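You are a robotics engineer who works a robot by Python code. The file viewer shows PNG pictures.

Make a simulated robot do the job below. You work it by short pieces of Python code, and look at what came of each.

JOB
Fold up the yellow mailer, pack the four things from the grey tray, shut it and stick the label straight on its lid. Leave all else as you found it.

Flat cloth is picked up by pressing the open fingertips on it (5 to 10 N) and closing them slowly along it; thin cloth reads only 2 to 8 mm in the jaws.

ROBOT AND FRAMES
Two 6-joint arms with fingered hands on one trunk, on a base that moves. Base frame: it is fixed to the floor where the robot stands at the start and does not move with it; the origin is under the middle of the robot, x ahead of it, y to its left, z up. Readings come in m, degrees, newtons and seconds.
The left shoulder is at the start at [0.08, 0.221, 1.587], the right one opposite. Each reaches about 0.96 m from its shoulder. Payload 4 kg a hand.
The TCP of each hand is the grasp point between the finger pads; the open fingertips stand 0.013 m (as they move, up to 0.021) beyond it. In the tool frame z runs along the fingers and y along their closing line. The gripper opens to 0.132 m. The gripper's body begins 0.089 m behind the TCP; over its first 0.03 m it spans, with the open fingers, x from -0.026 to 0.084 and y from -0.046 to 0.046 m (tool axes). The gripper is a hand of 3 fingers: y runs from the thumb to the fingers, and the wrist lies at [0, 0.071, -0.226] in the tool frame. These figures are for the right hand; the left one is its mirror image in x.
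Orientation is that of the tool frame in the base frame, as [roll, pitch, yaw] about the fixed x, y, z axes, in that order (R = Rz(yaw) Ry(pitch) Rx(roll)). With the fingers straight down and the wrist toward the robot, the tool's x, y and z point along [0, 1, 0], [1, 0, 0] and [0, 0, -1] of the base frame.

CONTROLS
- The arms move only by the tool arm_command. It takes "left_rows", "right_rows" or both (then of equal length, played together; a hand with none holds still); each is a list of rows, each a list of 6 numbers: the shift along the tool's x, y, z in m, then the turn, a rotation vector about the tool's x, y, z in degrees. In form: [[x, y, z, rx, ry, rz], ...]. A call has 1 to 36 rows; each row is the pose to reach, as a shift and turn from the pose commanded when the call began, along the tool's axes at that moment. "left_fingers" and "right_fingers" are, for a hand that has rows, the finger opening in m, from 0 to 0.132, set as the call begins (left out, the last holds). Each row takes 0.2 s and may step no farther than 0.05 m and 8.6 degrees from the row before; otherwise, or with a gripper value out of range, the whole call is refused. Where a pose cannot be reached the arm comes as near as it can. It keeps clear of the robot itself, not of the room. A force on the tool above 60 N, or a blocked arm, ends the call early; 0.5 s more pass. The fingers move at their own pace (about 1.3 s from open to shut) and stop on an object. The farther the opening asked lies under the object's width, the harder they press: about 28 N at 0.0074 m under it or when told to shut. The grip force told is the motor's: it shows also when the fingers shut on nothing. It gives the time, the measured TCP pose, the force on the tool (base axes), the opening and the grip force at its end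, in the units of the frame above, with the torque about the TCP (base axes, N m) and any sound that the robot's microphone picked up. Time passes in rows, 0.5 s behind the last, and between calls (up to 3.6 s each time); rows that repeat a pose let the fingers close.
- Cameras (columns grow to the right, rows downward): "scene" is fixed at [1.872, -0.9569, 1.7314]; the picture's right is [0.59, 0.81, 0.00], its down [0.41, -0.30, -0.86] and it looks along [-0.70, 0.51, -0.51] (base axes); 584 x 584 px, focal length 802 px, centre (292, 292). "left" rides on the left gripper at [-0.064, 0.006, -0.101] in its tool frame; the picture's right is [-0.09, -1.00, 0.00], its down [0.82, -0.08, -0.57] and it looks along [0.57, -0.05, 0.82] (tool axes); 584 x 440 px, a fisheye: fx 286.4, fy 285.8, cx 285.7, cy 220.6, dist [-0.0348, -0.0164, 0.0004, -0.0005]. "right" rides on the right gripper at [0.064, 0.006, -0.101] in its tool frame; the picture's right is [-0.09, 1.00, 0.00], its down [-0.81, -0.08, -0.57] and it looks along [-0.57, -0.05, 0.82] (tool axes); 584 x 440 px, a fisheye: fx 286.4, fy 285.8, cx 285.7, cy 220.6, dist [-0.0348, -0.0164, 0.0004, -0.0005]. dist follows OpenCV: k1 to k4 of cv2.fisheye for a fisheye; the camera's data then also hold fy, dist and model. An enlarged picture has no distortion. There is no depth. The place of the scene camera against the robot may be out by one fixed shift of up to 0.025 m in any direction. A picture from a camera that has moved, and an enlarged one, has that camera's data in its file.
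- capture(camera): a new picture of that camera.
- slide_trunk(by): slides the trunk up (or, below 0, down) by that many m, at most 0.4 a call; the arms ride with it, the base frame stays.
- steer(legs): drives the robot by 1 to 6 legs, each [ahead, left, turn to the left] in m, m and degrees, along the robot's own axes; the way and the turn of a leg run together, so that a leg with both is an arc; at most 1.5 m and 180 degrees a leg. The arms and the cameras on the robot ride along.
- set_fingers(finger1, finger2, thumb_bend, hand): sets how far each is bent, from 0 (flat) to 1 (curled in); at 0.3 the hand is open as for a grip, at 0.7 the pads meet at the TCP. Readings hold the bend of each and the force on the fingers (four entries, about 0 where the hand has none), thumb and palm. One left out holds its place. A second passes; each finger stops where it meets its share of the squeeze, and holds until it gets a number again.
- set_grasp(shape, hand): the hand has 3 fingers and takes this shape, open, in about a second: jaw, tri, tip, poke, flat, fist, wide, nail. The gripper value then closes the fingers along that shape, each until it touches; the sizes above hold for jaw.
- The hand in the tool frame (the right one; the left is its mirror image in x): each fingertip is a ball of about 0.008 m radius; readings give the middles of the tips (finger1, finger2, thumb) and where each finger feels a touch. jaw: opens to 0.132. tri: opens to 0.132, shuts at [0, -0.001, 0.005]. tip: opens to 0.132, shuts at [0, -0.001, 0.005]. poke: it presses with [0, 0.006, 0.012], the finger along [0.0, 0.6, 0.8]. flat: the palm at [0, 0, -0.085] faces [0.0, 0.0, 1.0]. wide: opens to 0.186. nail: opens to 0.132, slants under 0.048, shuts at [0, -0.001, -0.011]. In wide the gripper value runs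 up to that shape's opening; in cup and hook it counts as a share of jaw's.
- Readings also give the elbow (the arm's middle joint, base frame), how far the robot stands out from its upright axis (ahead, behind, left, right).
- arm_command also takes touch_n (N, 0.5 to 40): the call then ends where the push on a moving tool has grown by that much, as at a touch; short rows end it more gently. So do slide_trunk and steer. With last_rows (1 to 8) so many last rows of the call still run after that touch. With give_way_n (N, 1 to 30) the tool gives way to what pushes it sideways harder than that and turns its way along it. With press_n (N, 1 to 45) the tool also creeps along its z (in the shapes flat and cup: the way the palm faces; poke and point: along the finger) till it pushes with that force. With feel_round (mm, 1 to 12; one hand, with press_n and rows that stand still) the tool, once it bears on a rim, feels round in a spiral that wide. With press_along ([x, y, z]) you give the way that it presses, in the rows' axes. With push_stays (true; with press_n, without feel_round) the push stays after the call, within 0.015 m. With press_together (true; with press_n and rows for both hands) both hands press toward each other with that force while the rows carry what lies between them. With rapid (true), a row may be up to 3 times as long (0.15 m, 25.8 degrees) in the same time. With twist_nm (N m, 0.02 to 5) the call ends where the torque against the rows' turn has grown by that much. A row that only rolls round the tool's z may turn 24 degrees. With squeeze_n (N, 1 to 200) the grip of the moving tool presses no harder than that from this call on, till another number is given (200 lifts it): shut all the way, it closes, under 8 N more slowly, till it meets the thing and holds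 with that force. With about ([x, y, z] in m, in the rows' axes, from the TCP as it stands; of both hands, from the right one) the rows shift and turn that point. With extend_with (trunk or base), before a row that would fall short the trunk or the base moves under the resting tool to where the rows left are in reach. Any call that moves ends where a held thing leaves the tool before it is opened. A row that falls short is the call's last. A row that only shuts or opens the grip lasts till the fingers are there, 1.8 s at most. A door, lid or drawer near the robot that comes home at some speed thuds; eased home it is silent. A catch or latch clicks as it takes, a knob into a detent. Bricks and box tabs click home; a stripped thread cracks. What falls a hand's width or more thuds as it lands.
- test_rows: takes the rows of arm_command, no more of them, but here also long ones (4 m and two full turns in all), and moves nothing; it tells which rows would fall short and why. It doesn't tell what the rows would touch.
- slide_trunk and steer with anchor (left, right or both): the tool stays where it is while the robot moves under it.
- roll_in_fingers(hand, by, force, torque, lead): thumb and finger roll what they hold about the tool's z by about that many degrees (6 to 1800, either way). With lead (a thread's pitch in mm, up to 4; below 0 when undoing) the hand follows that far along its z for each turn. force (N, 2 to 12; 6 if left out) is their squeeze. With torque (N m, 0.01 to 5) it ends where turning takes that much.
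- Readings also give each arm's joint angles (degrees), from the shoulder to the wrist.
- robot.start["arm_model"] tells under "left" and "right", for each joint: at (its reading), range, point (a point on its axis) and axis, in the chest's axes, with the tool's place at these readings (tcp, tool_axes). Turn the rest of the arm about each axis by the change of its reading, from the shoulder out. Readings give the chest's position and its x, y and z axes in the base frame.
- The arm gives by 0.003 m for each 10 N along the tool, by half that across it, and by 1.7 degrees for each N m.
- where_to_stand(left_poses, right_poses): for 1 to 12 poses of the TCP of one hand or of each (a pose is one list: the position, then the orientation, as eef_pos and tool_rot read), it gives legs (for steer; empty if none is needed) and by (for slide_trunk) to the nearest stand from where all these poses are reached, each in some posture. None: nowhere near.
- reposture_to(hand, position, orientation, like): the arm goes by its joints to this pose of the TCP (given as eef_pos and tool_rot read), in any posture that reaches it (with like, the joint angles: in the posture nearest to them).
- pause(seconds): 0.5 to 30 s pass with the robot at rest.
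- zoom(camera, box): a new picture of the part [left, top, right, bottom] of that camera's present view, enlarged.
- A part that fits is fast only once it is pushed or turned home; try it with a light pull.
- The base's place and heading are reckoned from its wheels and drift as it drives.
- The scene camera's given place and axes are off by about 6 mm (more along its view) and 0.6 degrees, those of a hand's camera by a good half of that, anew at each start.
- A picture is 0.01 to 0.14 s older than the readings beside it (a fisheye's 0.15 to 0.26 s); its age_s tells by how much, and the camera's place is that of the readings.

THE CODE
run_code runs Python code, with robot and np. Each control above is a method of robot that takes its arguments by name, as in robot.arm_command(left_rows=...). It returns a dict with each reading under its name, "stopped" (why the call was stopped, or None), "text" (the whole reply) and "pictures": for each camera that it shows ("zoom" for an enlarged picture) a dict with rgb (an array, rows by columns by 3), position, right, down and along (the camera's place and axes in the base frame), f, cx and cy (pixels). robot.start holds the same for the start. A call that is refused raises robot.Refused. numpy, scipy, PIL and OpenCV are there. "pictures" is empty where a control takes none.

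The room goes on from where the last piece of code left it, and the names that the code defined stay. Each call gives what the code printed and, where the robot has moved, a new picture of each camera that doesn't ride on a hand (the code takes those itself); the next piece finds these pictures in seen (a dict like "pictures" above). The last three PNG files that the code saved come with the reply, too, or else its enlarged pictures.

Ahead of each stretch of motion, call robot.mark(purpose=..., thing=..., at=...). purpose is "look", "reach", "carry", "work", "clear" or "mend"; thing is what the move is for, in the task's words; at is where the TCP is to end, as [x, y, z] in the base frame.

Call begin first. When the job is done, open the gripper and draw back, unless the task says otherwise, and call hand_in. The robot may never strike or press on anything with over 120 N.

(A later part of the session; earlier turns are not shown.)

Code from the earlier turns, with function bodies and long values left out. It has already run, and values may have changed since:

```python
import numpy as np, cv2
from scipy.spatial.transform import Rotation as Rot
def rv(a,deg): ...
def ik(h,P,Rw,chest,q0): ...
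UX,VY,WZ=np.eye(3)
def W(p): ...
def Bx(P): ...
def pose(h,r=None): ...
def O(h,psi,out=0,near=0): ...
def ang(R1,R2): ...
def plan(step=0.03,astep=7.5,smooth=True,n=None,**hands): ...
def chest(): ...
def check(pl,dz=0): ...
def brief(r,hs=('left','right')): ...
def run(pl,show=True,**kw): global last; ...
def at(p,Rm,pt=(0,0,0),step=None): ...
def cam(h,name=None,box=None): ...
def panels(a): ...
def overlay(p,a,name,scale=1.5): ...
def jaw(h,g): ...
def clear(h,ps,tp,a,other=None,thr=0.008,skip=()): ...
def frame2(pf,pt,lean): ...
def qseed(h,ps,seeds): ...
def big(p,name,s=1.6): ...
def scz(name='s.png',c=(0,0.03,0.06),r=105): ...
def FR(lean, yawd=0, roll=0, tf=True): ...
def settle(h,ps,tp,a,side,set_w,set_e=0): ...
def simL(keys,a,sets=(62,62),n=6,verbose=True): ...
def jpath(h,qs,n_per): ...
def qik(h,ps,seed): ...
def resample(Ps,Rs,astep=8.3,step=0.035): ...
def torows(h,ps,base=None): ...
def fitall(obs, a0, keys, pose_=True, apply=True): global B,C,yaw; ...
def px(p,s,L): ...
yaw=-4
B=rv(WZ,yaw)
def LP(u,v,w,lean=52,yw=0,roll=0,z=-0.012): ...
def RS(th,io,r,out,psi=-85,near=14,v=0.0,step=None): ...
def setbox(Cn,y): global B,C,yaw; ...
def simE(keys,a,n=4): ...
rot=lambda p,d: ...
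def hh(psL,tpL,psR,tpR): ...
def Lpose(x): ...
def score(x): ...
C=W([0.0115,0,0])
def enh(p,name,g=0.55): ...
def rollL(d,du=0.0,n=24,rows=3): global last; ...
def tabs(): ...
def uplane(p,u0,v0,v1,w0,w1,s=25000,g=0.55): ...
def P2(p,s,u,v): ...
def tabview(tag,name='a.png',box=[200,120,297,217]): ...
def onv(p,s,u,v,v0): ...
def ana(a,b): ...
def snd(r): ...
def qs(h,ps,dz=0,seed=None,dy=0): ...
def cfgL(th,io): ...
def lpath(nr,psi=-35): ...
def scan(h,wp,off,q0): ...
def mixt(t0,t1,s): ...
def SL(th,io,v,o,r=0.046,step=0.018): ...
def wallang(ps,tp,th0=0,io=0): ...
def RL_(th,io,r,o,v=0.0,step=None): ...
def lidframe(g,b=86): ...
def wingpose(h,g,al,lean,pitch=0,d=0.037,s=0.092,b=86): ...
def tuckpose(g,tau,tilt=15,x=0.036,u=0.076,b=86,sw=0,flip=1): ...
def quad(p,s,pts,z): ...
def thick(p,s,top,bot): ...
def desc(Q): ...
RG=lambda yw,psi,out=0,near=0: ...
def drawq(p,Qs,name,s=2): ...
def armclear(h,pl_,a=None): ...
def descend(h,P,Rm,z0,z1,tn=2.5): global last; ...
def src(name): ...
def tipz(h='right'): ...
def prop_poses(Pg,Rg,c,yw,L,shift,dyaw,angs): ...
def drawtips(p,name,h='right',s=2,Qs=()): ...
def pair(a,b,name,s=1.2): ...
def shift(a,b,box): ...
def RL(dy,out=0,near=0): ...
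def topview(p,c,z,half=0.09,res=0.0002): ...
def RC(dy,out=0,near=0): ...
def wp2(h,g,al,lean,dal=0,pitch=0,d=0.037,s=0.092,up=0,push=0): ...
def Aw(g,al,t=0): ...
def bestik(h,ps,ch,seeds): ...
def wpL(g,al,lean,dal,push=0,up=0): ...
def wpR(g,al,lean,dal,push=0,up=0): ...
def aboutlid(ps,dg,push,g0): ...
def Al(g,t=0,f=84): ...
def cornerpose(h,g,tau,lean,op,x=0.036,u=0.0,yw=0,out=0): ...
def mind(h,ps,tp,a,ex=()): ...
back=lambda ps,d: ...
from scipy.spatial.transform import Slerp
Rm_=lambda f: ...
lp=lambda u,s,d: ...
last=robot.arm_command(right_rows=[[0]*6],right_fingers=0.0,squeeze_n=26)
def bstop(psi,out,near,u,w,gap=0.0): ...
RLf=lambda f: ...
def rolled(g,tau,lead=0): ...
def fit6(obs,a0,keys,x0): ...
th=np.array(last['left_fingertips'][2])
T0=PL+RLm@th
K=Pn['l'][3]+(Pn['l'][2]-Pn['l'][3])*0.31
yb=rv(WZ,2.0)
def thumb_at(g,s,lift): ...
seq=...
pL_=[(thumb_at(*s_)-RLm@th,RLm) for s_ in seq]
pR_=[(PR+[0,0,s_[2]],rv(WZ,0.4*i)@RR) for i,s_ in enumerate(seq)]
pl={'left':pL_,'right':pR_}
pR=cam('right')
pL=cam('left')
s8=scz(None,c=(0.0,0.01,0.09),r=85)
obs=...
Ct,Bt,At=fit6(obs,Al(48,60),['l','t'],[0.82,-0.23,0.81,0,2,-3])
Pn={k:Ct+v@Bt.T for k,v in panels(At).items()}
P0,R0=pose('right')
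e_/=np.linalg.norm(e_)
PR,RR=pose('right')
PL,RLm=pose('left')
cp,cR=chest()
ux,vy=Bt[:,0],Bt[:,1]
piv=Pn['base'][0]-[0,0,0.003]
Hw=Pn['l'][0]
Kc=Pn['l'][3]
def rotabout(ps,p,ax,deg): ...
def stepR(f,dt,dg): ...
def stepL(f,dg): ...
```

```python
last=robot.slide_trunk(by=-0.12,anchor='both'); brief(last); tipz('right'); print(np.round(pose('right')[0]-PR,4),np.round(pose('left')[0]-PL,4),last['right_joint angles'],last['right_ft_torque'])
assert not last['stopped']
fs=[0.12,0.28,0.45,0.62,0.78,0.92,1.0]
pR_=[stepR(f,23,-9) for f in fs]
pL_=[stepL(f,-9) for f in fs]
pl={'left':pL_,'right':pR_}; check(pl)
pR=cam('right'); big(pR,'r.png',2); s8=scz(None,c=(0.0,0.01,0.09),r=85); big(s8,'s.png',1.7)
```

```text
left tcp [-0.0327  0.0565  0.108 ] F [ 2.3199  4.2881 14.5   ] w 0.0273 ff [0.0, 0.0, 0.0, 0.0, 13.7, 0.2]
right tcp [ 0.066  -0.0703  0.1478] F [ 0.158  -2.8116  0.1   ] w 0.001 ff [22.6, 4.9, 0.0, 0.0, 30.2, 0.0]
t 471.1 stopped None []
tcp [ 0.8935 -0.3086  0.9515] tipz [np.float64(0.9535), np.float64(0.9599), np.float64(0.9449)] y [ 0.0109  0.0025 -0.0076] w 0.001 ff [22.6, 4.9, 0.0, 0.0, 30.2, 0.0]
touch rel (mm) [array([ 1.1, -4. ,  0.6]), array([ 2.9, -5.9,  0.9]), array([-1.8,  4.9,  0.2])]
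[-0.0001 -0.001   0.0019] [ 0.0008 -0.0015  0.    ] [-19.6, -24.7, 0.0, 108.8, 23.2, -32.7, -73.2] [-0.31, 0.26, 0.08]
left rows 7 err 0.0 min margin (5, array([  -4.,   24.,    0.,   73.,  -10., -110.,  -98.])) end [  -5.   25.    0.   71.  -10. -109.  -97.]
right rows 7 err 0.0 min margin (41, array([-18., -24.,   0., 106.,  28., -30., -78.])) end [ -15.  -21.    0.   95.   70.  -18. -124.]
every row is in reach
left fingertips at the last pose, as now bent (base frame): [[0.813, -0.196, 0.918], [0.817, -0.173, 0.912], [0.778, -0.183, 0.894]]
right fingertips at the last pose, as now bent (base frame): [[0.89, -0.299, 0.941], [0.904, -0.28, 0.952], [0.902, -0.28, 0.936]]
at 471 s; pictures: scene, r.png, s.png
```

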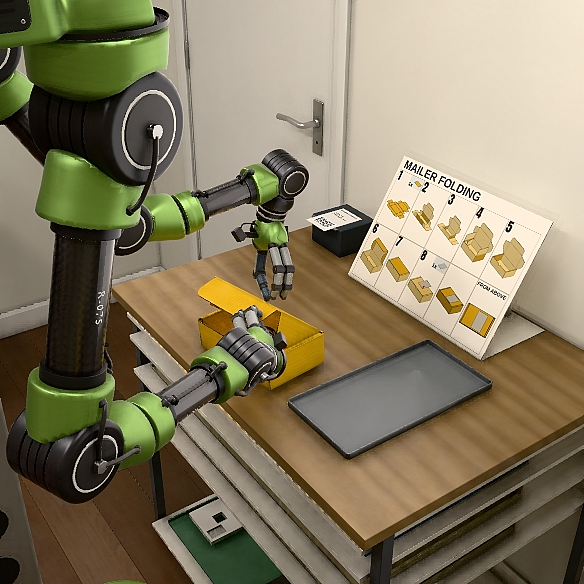

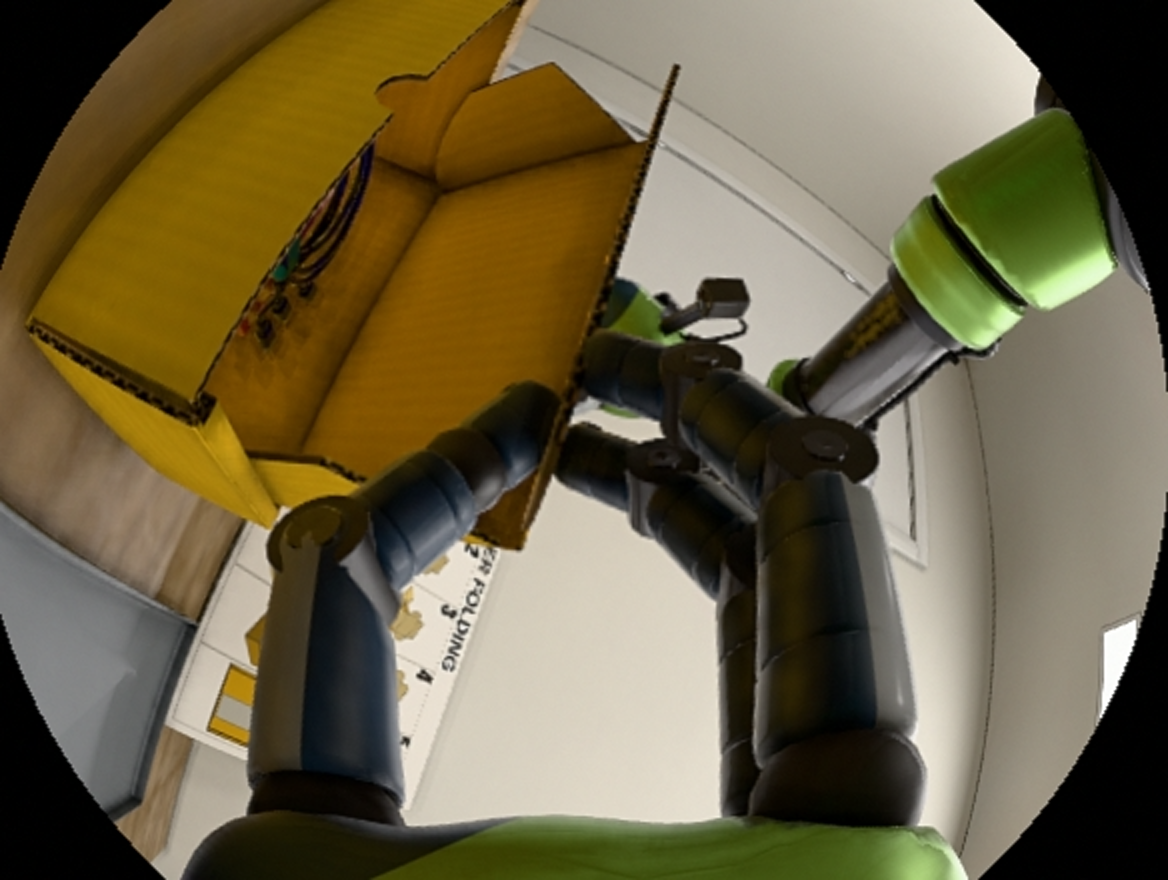

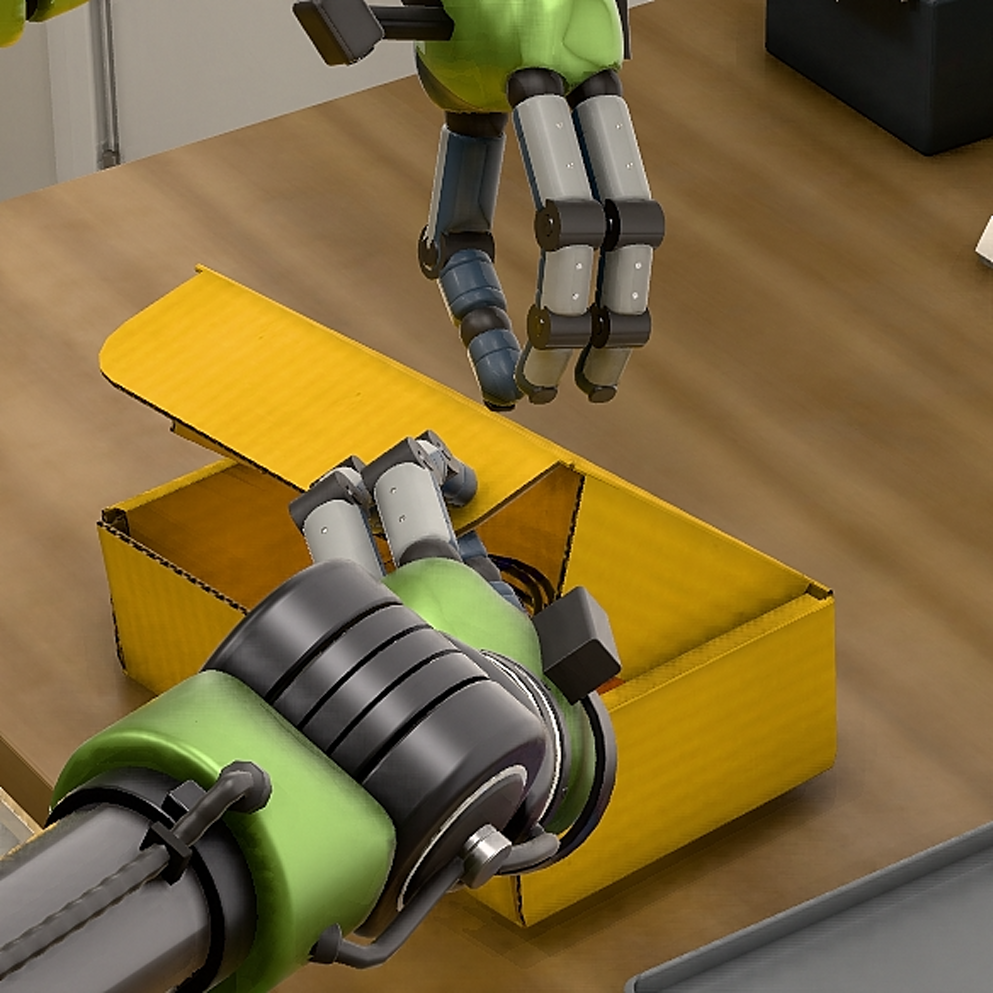

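```python
nl=np.array([0,0.68,0.73])
pL_=[(stepL(f,-9)[0]-nl*(0.0045-0.001*f),RLm) for f in fs]
robot.mark(purpose='work',thing="fold the front flap of the mailer's lid",at=[float(x) for x in pR_[-1][0]])
run({'left':pL_,'right':pR_}); tipz('right'); print(last['right_ft_torque'],last['right_joint angles'])
pR=cam('right'); big(pR,'r.png',2); pL=cam('left'); big(pL,'l.png',2); s8=scz(None,c=(0.0,0.01,0.09),r=85); big(s8,'s.png',1.7)
```

```text
left tcp [-0.0278  0.0616  0.1067] F [-0.4208  5.5284 12.3   ] w 0.0267 ff [0.0, 0.1, 0.1, 0.1, 12.6, 0.0]
right tcp [ 0.0768 -0.0505  0.1365] F [ 3.4423 -5.1808  0.3   ] w 0.0009 ff [20.6, 6.8, 0.0, 0.1, 26.5, 0.0]
t 473.0 stopped None ["left joints allow a turn about the tool's z of: [80.0, -10.0]", "right joints allow a turn about the tool's z of: [250.0, 0.0]"]
tcp [ 0.9033 -0.2882  0.9402] tipz [np.float64(0.9396), np.float64(0.9506), np.float64(0.9349)] y [ 0.01    0.0025 -0.0076] w 0.0009 ff [20.6, 6.8, 0.0, 0.1, 26.5, 0.0]
touch rel (mm) [array([ 0.8, -4.9,  0.1]), array([ 1.8, -4.7,  0.5]), array([-2. ,  3.6, -1.3])]
[-0.2, 0.21, 0.17] [-14.9, -21.0, 0.0, 95.6, 68.5, -18.7, -122.6]
at 473 s; pictures: scene, r.png, l.png, s.png
```

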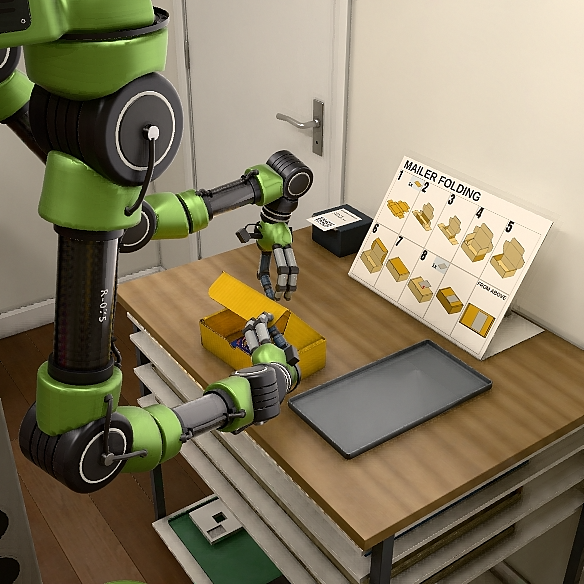

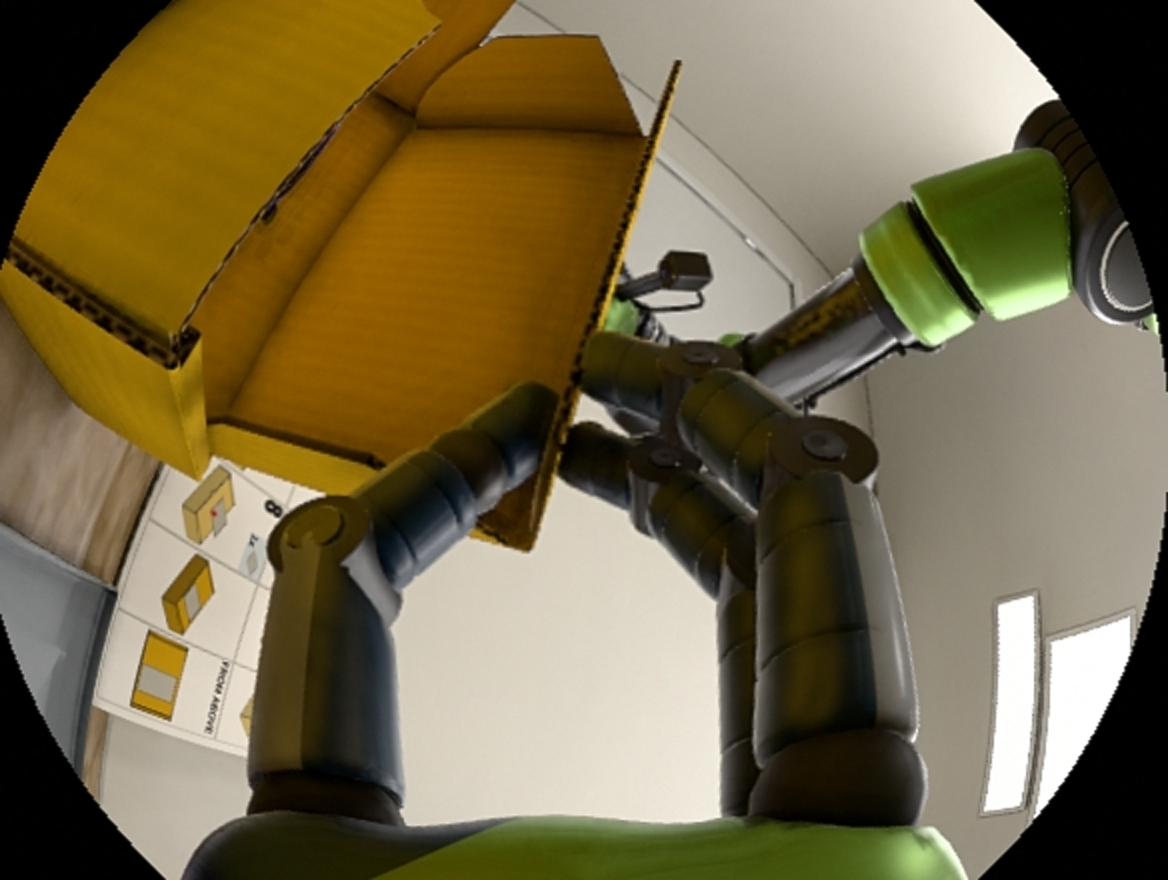

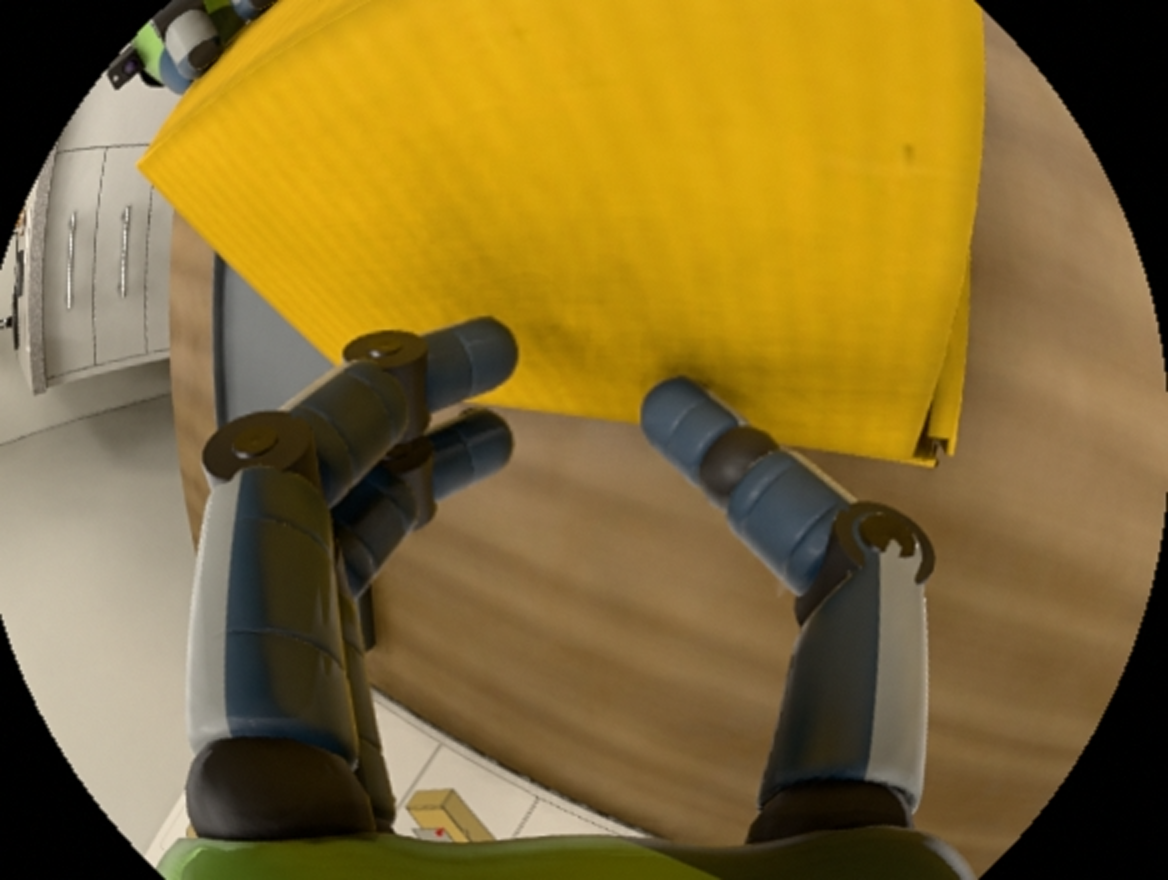

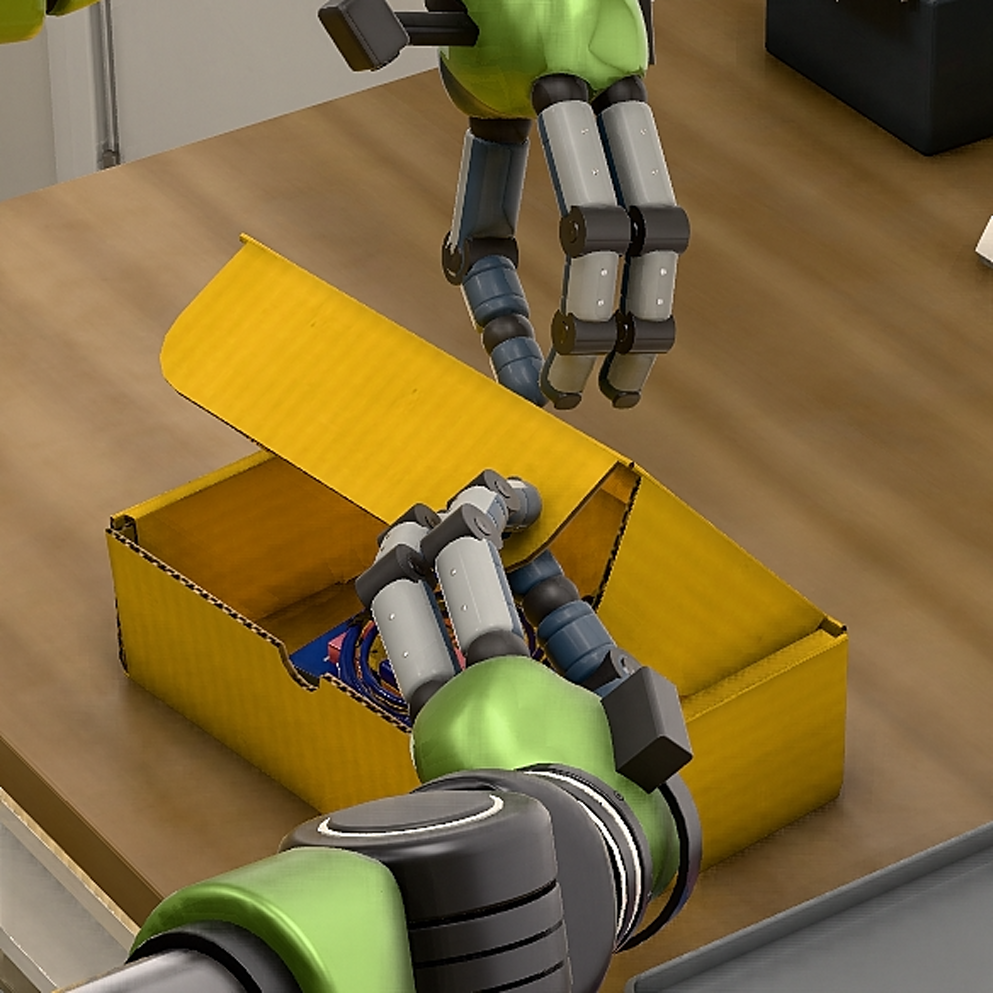

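```python
obs=px(s8,1.7,[(632,465,'l',2),(243,235,'l',3),(127,675,None,(-0.108,-0.0685,-0.003)),(846,637,None,(0.110,0.0685,0.063)),(842,797,None,(0.110,0.0685,-0.003)),(108,531,'f',3),(162,372,'t',6),(640,476,'wR',6),(596,610,'wR',5)])
obs+=px(pL,2,[(908,461,'l',0),(139,165,'l',2)])+px(pR,2,[(599,36,'wL',5),(530,550,'l',2),(680,61,'t',6),(415,127,'l',0)])
Ct,Bt,At=fit6(obs,Al(44,76),['l','t','f'],[0.825,-0.24,0.804,3,0,0])
```

```text
[ 0.822  -0.241   0.8042] [ 4.1 -0.1  0.2] {'l': np.float64(46.5), 't': np.float64(77.2), 'f': np.float64(81.8)} [ 1.5  1.1  0.5  0.8  0.1  0.3  1.4 -0.6  0.7  0.1 -0.3 -0.5  0.3 -3.   2.  -0.9 -3.2  9.8  0.3 -2.3  0.2 -0.1 -0.1  1.2  0.8 -3.4 -0.2 -0.4  0.4  1.5]
at 473 s; pictures: none, as the robot has not moved
```

```python
setbox([0.823,-0.241,0.8037],3.8)
PR,RR=pose('right'); PL,RLm=pose('left'); tL=last['left_fingertips']
def bstop2(u,w,gap,psi=-87,out=30,near=-16):
    return at([u,0.0673+w*0.07+0.001+0.0085+gap,w],O('left',psi,out,near),tL[0])
Hh,a_,n_=lidframe(42.5); t=np.radians(77); m_=B@(np.sin(t)*a_-np.cos(t)*n_); nl=-(B@n_)
OP=0.033
hov=cornerpose('right',35,38,15,OP,x=0.032,u=-0.012); hov=(hov[0]+[0,-0.003,0.024],hov[1])
sl=Slerp([0,1],Rot.from_matrix([RR,hov[1]])); Rm_=lambda f: sl([f]).as_matrix()[0]; print(ang(RR,hov[1]))
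P1=PR+m_*0.013
wr=[(P1,RR,0.0045),(P1-RR[:,2]*0.04+m_*0.008,Rm_(0.05),0.016),(W([0.125,-0.075,0.215]),Rm_(0.45)),(W([0.05,-0.035,0.235]),Rm_(0.85)),hov]
Bs=bstop2(-0.018,0.047,0.012)
wl=[(PL+nl*0.004,RLm,0.0035),(PL+B@np.array([0,0.025,0.006]),RLm,0.006),(Bs[0]+B@np.array([0,0.002,0.02]),Bs[1],0.007),(Bs[0],Bs[1],0.007)]
pl=plan(left=wl,right=wr,step=0.035,astep=8); check(pl)
for i,(a,b) in enumerate(zip(pl['left'],pl['right'])):
    aa=Al(42.5,77,82) if i<1 else (Al(41,55,82) if i<3 else Al(35,38,82))
    print(i,clear('left',a,tL,aa,other=('right',b,jaw('right',OP)),thr=0.007),'|',clear('right',b,jaw('right',min(OP,0.012*(i+1))),aa,thr=0.007),'|',clear('right',b,jaw('right',min(OP,0.012*(i+1))),Al(44,42,82),thr=0.005) if i>2 else '')
```

```text
120.28623707977027
left rows 21 err 0.0 min margin (5, array([  -5.,   25.,    0.,   71.,  -10., -110.,  -97.])) end [ -2.  33.   0.  47.  -8. -95. -86.]
right rows 21 err 0.0 min margin (16, array([ -19.,  -14.,    0.,  131.,    2.,  -65., -128.])) end [ -49.   10.    0.  109.  -36.  -76. -141.]
every row is in reach
left fingertips at the last pose, as now bent (base frame): [[0.801, -0.151, 0.851], [0.801, -0.128, 0.845], [0.763, -0.146, 0.826]]
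right fingertips at the last pose, as now bent (base frame): [[0.825, -0.263, 1.02], [0.801, -0.258, 1.023], [0.812, -0.247, 1.027]]
0 thT/l:1 thd/l:5 | thd/wR:-1 f1T/t:2 thT/t:4 | 
1 thT/l:3 | f1T/t:-6 f1d/t:-3 thd/wR:-2 f2T/t:4 | 
2 thT/l:6 | f1T/t:-3 thd/wR:-1 f1d/t:5 | 
3 thT/l:6 | thd/wR:6 f2T/t:7 | f1T/t:-2 f1d/t:5
4  |  | 
5  |  | 
6  |  | 
7  |  | 
8  |  | 
9  |  | 
10  |  | 
11  |  | 
12  |  | 
13  |  | 
14  |  | 
15  |  | 
16  |  | 
17  |  | 
18  |  | 
19  |  | 
20  |  |
at 473 s; pictures: scene
```

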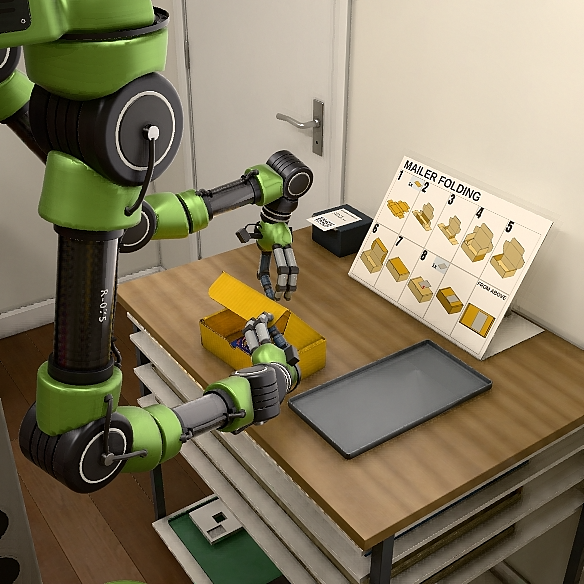

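```python
P1=PR+m_*0.017
wr=[(P1,RR,0.0058),(P1-RR[:,2]*0.04+m_*0.008,Rm_(0.05),0.016),(W([0.125,-0.075,0.215]),Rm_(0.45)),(W([0.05,-0.035,0.235]),Rm_(0.85)),hov]
wl=[(PL+nl*0.005,RLm,0.006),(PL+B@np.array([0,0.025,0.006]),RLm,0.006),(Bs[0]+B@np.array([0,0.002,0.02]),Bs[1],0.006),(Bs[0],Bs[1],0.006)]
pl=plan(left=wl,right=wr,step=0.035,astep=8); print(len(pl['left']),[np.round(Bx(p_[0]),4) for p_ in pl['left'][:4]],Bx(PL))
robot.mark(purpose='reach',thing="front flap of the mailer's lid, with the left hand as a stop behind the box",at=[float(x) for x in hov[0]])
run(pl,right_fingers=OP,squeeze_n=200)
A1=Al(35,38,82)
pR=cam('right'); overlay(pR,A1,'r.png',2); pL=cam('left'); overlay(pL,A1,'l.png',2); s8=scz(None,c=(0.0,0.01,0.10),r=85); overlay(s8,A1,'s.png',1.7)
```

```text
21 [array([-0.0258,  0.0614,  0.1067]), array([-0.0259,  0.0648,  0.11  ]), array([-0.0259,  0.0697,  0.1111]), array([-0.0258,  0.0758,  0.112 ])] [-0.0259  0.0613  0.1067]
left tcp [-0.0348  0.1026  0.0376] F [ 0.6521 -0.7449 -0.1   ] w 0.0279 ff [0.1, 0.1, 0.0, 0.0, 0.1, 0.1]
right tcp [-0.0121 -0.0132  0.2233] F [ 0.0468 -0.8049  0.    ] w 0.0324 ff [0.1, 0.0, 0.0, 0.0, 0.0, 0.1]
t 477.9 stopped None ["left joints allow a turn about the tool's z of: [80.0, -30.0]", "right joints allow a turn about the tool's z of: [30.0, -20.0]"]
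at 478 s; pictures: scene, r.png, l.png, s.png
```

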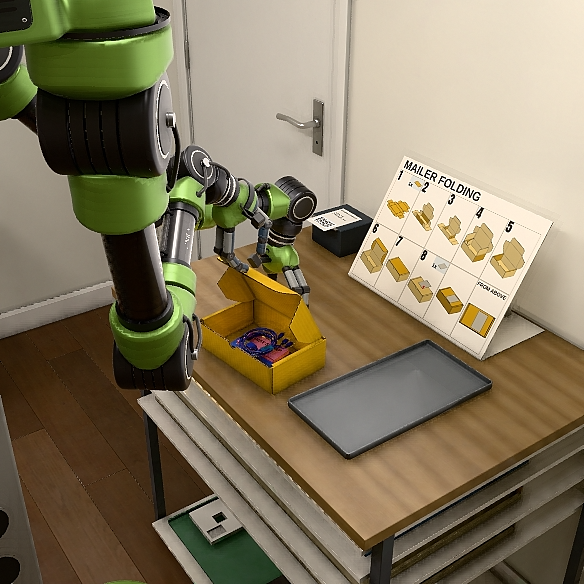

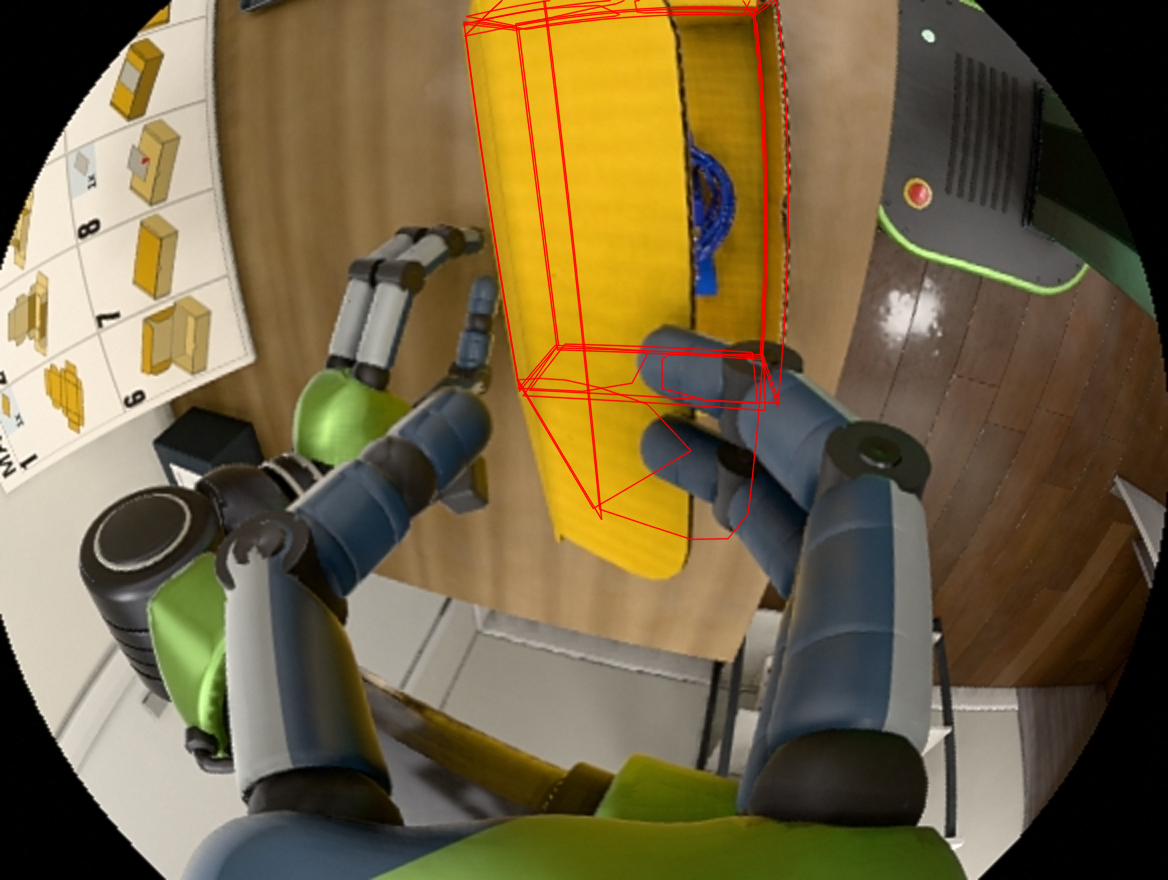

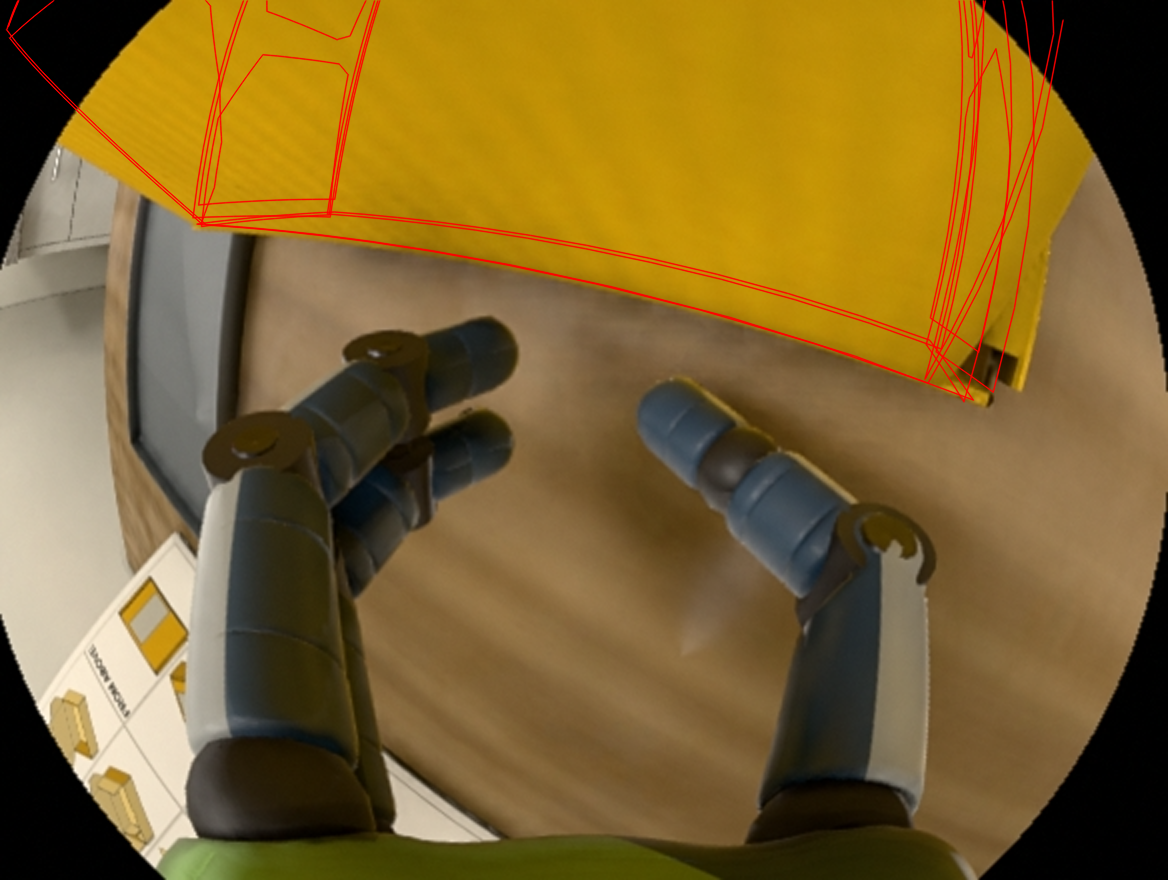

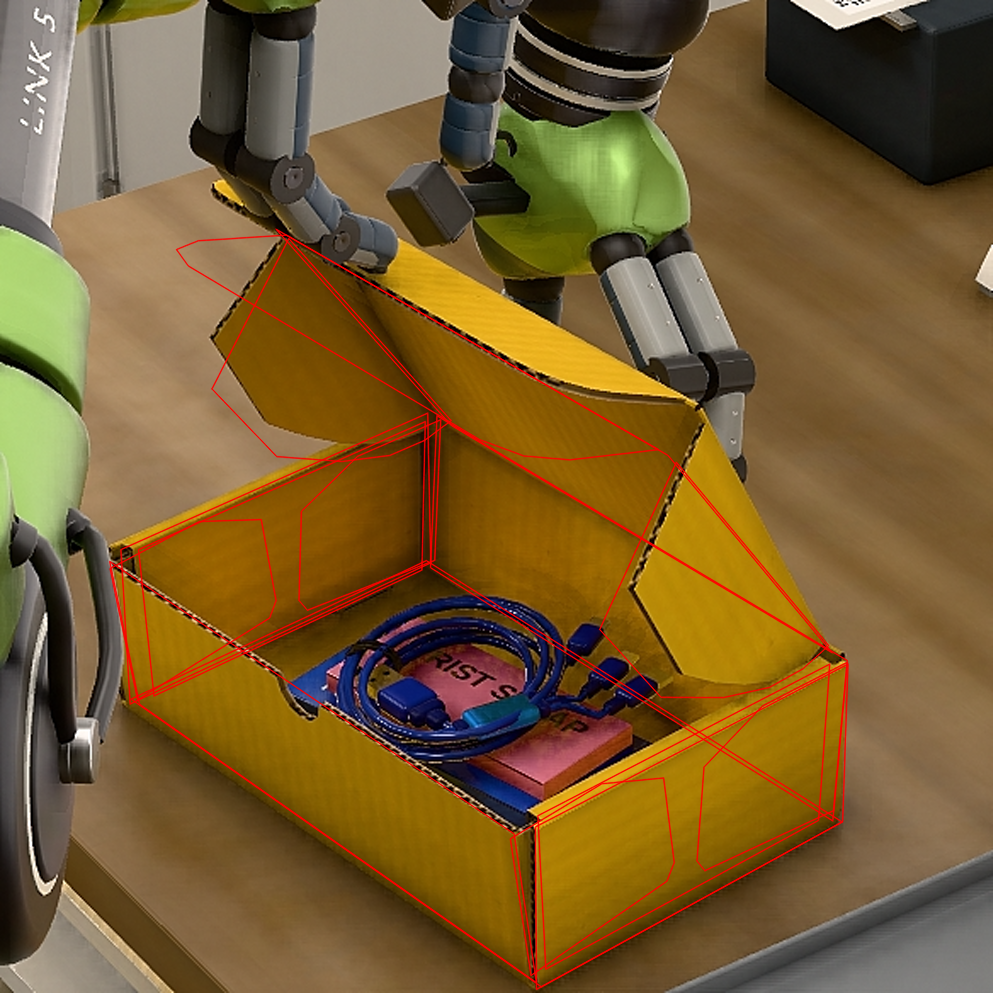

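```python
z1=cam('scene',None,[208,258,278,328]); big(z1,'s.png',1.6)
z2=cam('scene',None,[275,295,335,365]); big(z2,'s2.png',1.6)
z3=cam('left',None,[440,50,570,220]); enh(z3,'l.png',0.8)
obs=px(s8,1.7,[(703,407,'l',2),(211,340,'wL',5),(266,425,'wL',4),(630,590,'wR',5),(681,677,'wR',4),(212,189,'t',6),(536,988,None,(0.110,-0.0685,-0.003)),(842,824,None,(0.110,0.0685,-0.003)),(125,702,None,(-0.108,-0.0685,-0.003)),(698,421,'wR',6)])
obs+=px(pR,2,[(558,541,'l',3),(655,579,'t',7)])
A2=fitall(obs,Al(25,38,82),['l','t','wL','wR'],apply=False)
```

```text
shift [-0.004  0.001  0.   ] turn 0.27 C [ 0.8189 -0.2403  0.8037] yaw 4.07 {'l': np.float64(32.2), 't': np.float64(36.5), 'wL': np.float64(82.6), 'wR': np.float64(79.3)} [-5.7  2.5  0.8 -0.2  0.4 -3.2  0.5  0.3 -0.2 -2.9 -3.3 -0.3  0.1  0.9 -1.  -1.6 -0.2  0.7  1.1 -0.2  2.6 -2.1 -6.6 -5.4]
at 478 s; pictures: s.png, s2.png, l.png
```

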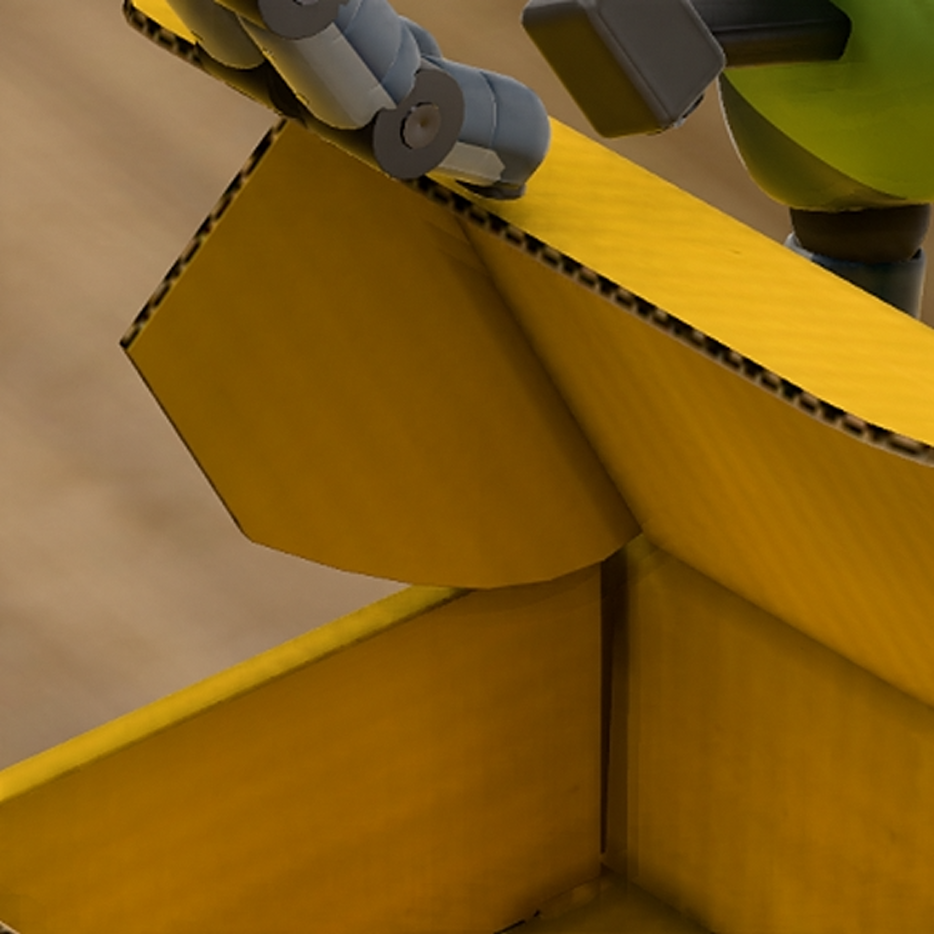

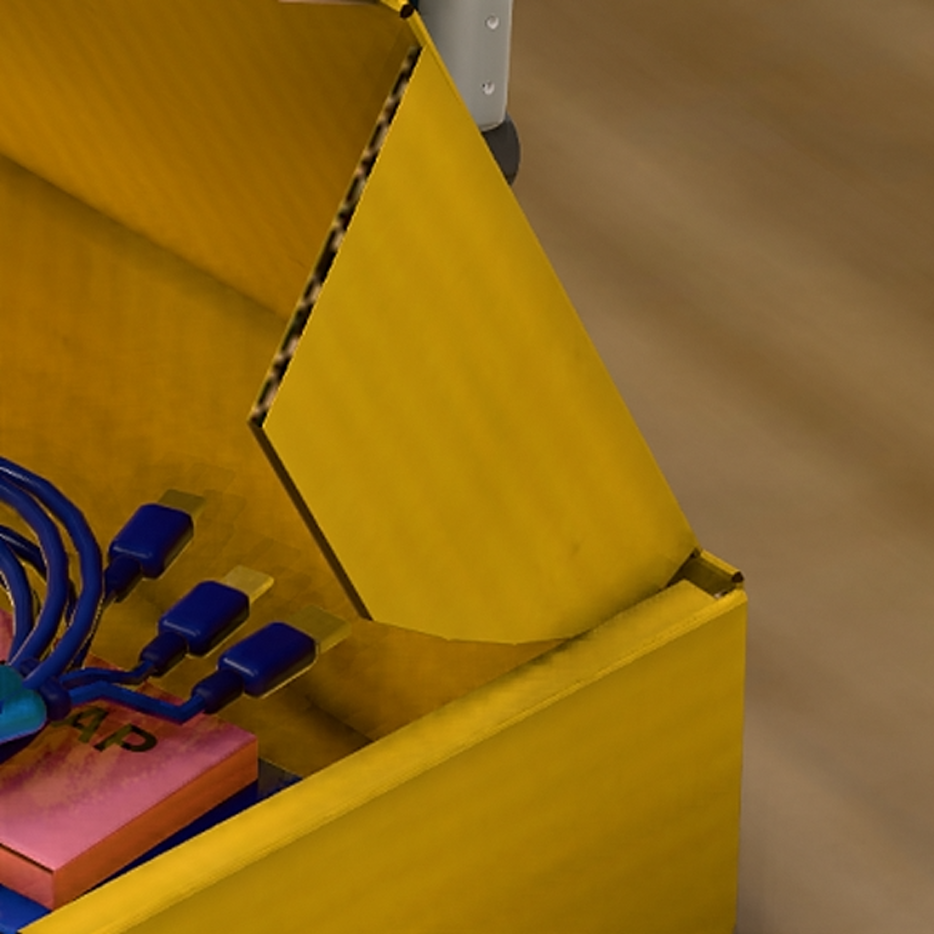

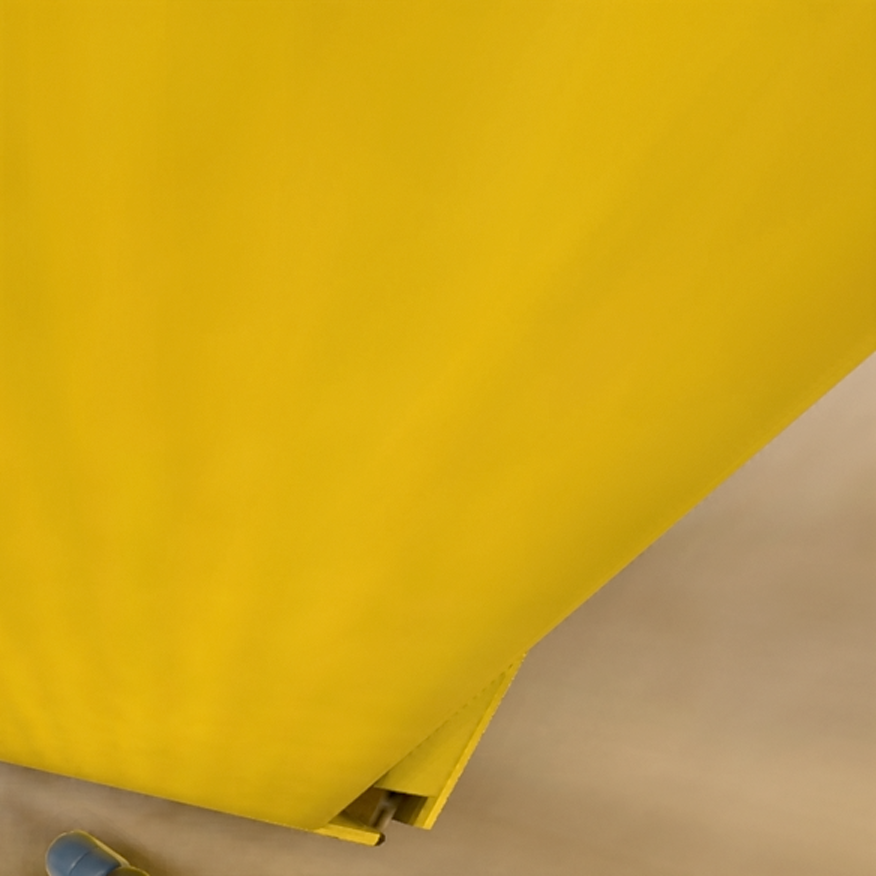

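```python
setbox([0.820,-0.2405,0.8037],4.0)
UP=-0.014
cpose=lambda g,t,lean,x,op=OP: cornerpose('right',g,t,lean,op,x=x,u=UP)
seq=[(27.5,37,13,0.033),(30,42,13,0.033),(34,48,13,0.033),(38,55,13.5,0.0325),(42,63,14,0.032),(45.5,72,14.5,0.032),(48,80,15,0.031)]
pre=(cpose(*seq[0])[0]+[0,-0.003,0.007],cpose(*seq[0])[1])
Bs=bstop2(-0.018,0.047,0.0005); PL,RLm=pose('left')
pR_=[(0.5*(pose('right')[0]+pre[0])+[0,0,0.002],pre[1]),pre]+[cpose(*s_) for s_ in seq]
pL_=[(PL+(Bs[0]-PL)*f,Bs[1]) for f in (0.4,0.8,1)]; pL_+=[pL_[-1]]*(len(pR_)-3)
pl={'left':pL_,'right':pR_}; check(pl)
print([hh(a,tL,b,jaw('right',OP))[0] for a,b in zip(pL_,pR_)], clear('left',Bs,tL,Al(28,37),thr=0.012))
robot.mark(purpose='work',thing="tuck in the front flap of the mailer's lid",at=[float(x) for x in cpose(70,98,31,0.028)[0]])
run(pl); tipz('right'); tipz('left')
A1=Al(48,80,82)
pR=cam('right'); overlay(pR,A1,'r.png',2); s8=scz(None,c=(0.0,0.0,0.09),r=80); overlay(s8,A1,'s.png',1.7)
```

```text
left rows 9 err 0.0 min margin (18, array([ -2.,  30.,   0.,  53.,  -8., -97., -87.])) end [ -2.  30.   0.  53.  -8. -97. -87.]
right rows 9 err 0.0 min margin (29, array([ -48.,   12.,    0.,  108.,  -34.,  -78., -143.])) end [ -52.    5.    0.  103.  -40.  -69. -132.]
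every row is in reach
left fingertips at the last pose, as now bent (base frame): [[0.796, -0.162, 0.851], [0.795, -0.139, 0.845], [0.758, -0.156, 0.828]]
right fingertips at the last pose, as now bent (base frame): [[0.823, -0.297, 0.942], [0.799, -0.299, 0.942], [0.807, -0.249, 0.956]]
[73, 61, 58, 64, 69, 68, 67, 67, 66] f1T/b:2 cam/l:3 f1d/b:3 cam/wL:3 f1d/l:4 f1T/l:9 thT/b:12
left tcp [-0.0402  0.0912  0.0395] F [ 0.0188  1.7028 -0.4   ] w 0.0275 ff [1.1, 0.1, 0.1, 0.1, 0.0, 0.1]
right tcp [-0.0131 -0.0342  0.1512] F [-0.1374 -3.3987  3.6   ] w 0.0348 ff [3.1, 1.2, 0.0, 0.0, 0.0, 0.0]
t 480.3 stopped None ["left joints allow a turn about the tool's z of: [80.0, -40.0]", "right joints allow a turn about the tool's z of: [20.0, -30.0]"]
tcp [ 0.8093 -0.2755  0.9549] tipz [np.float64(0.9427), np.float64(0.9423), np.float64(0.9577)] y [ 0.0268  0.027  -0.0258] w 0.0348 ff [3.1, 1.2, 0.0, 0.0, 0.0, 0.0]
touch rel (mm) [array([-1.1, -0.8, 10.2]), array([ 0.1, -0.4,  8.8]), None]
tcp [ 0.7735 -0.1523  0.8432] tipz [np.float64(0.8528), np.float64(0.8466), np.float64(0.8294)] y [ 0.0209  0.021  -0.022 ] w 0.0275 ff [1.1, 0.1, 0.1, 0.1, 0.0, 0.1]
touch rel (mm) [array([-6.1, -0.3,  2. ]), None, None]
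at 480 s; pictures: scene, r.png, s.png
```

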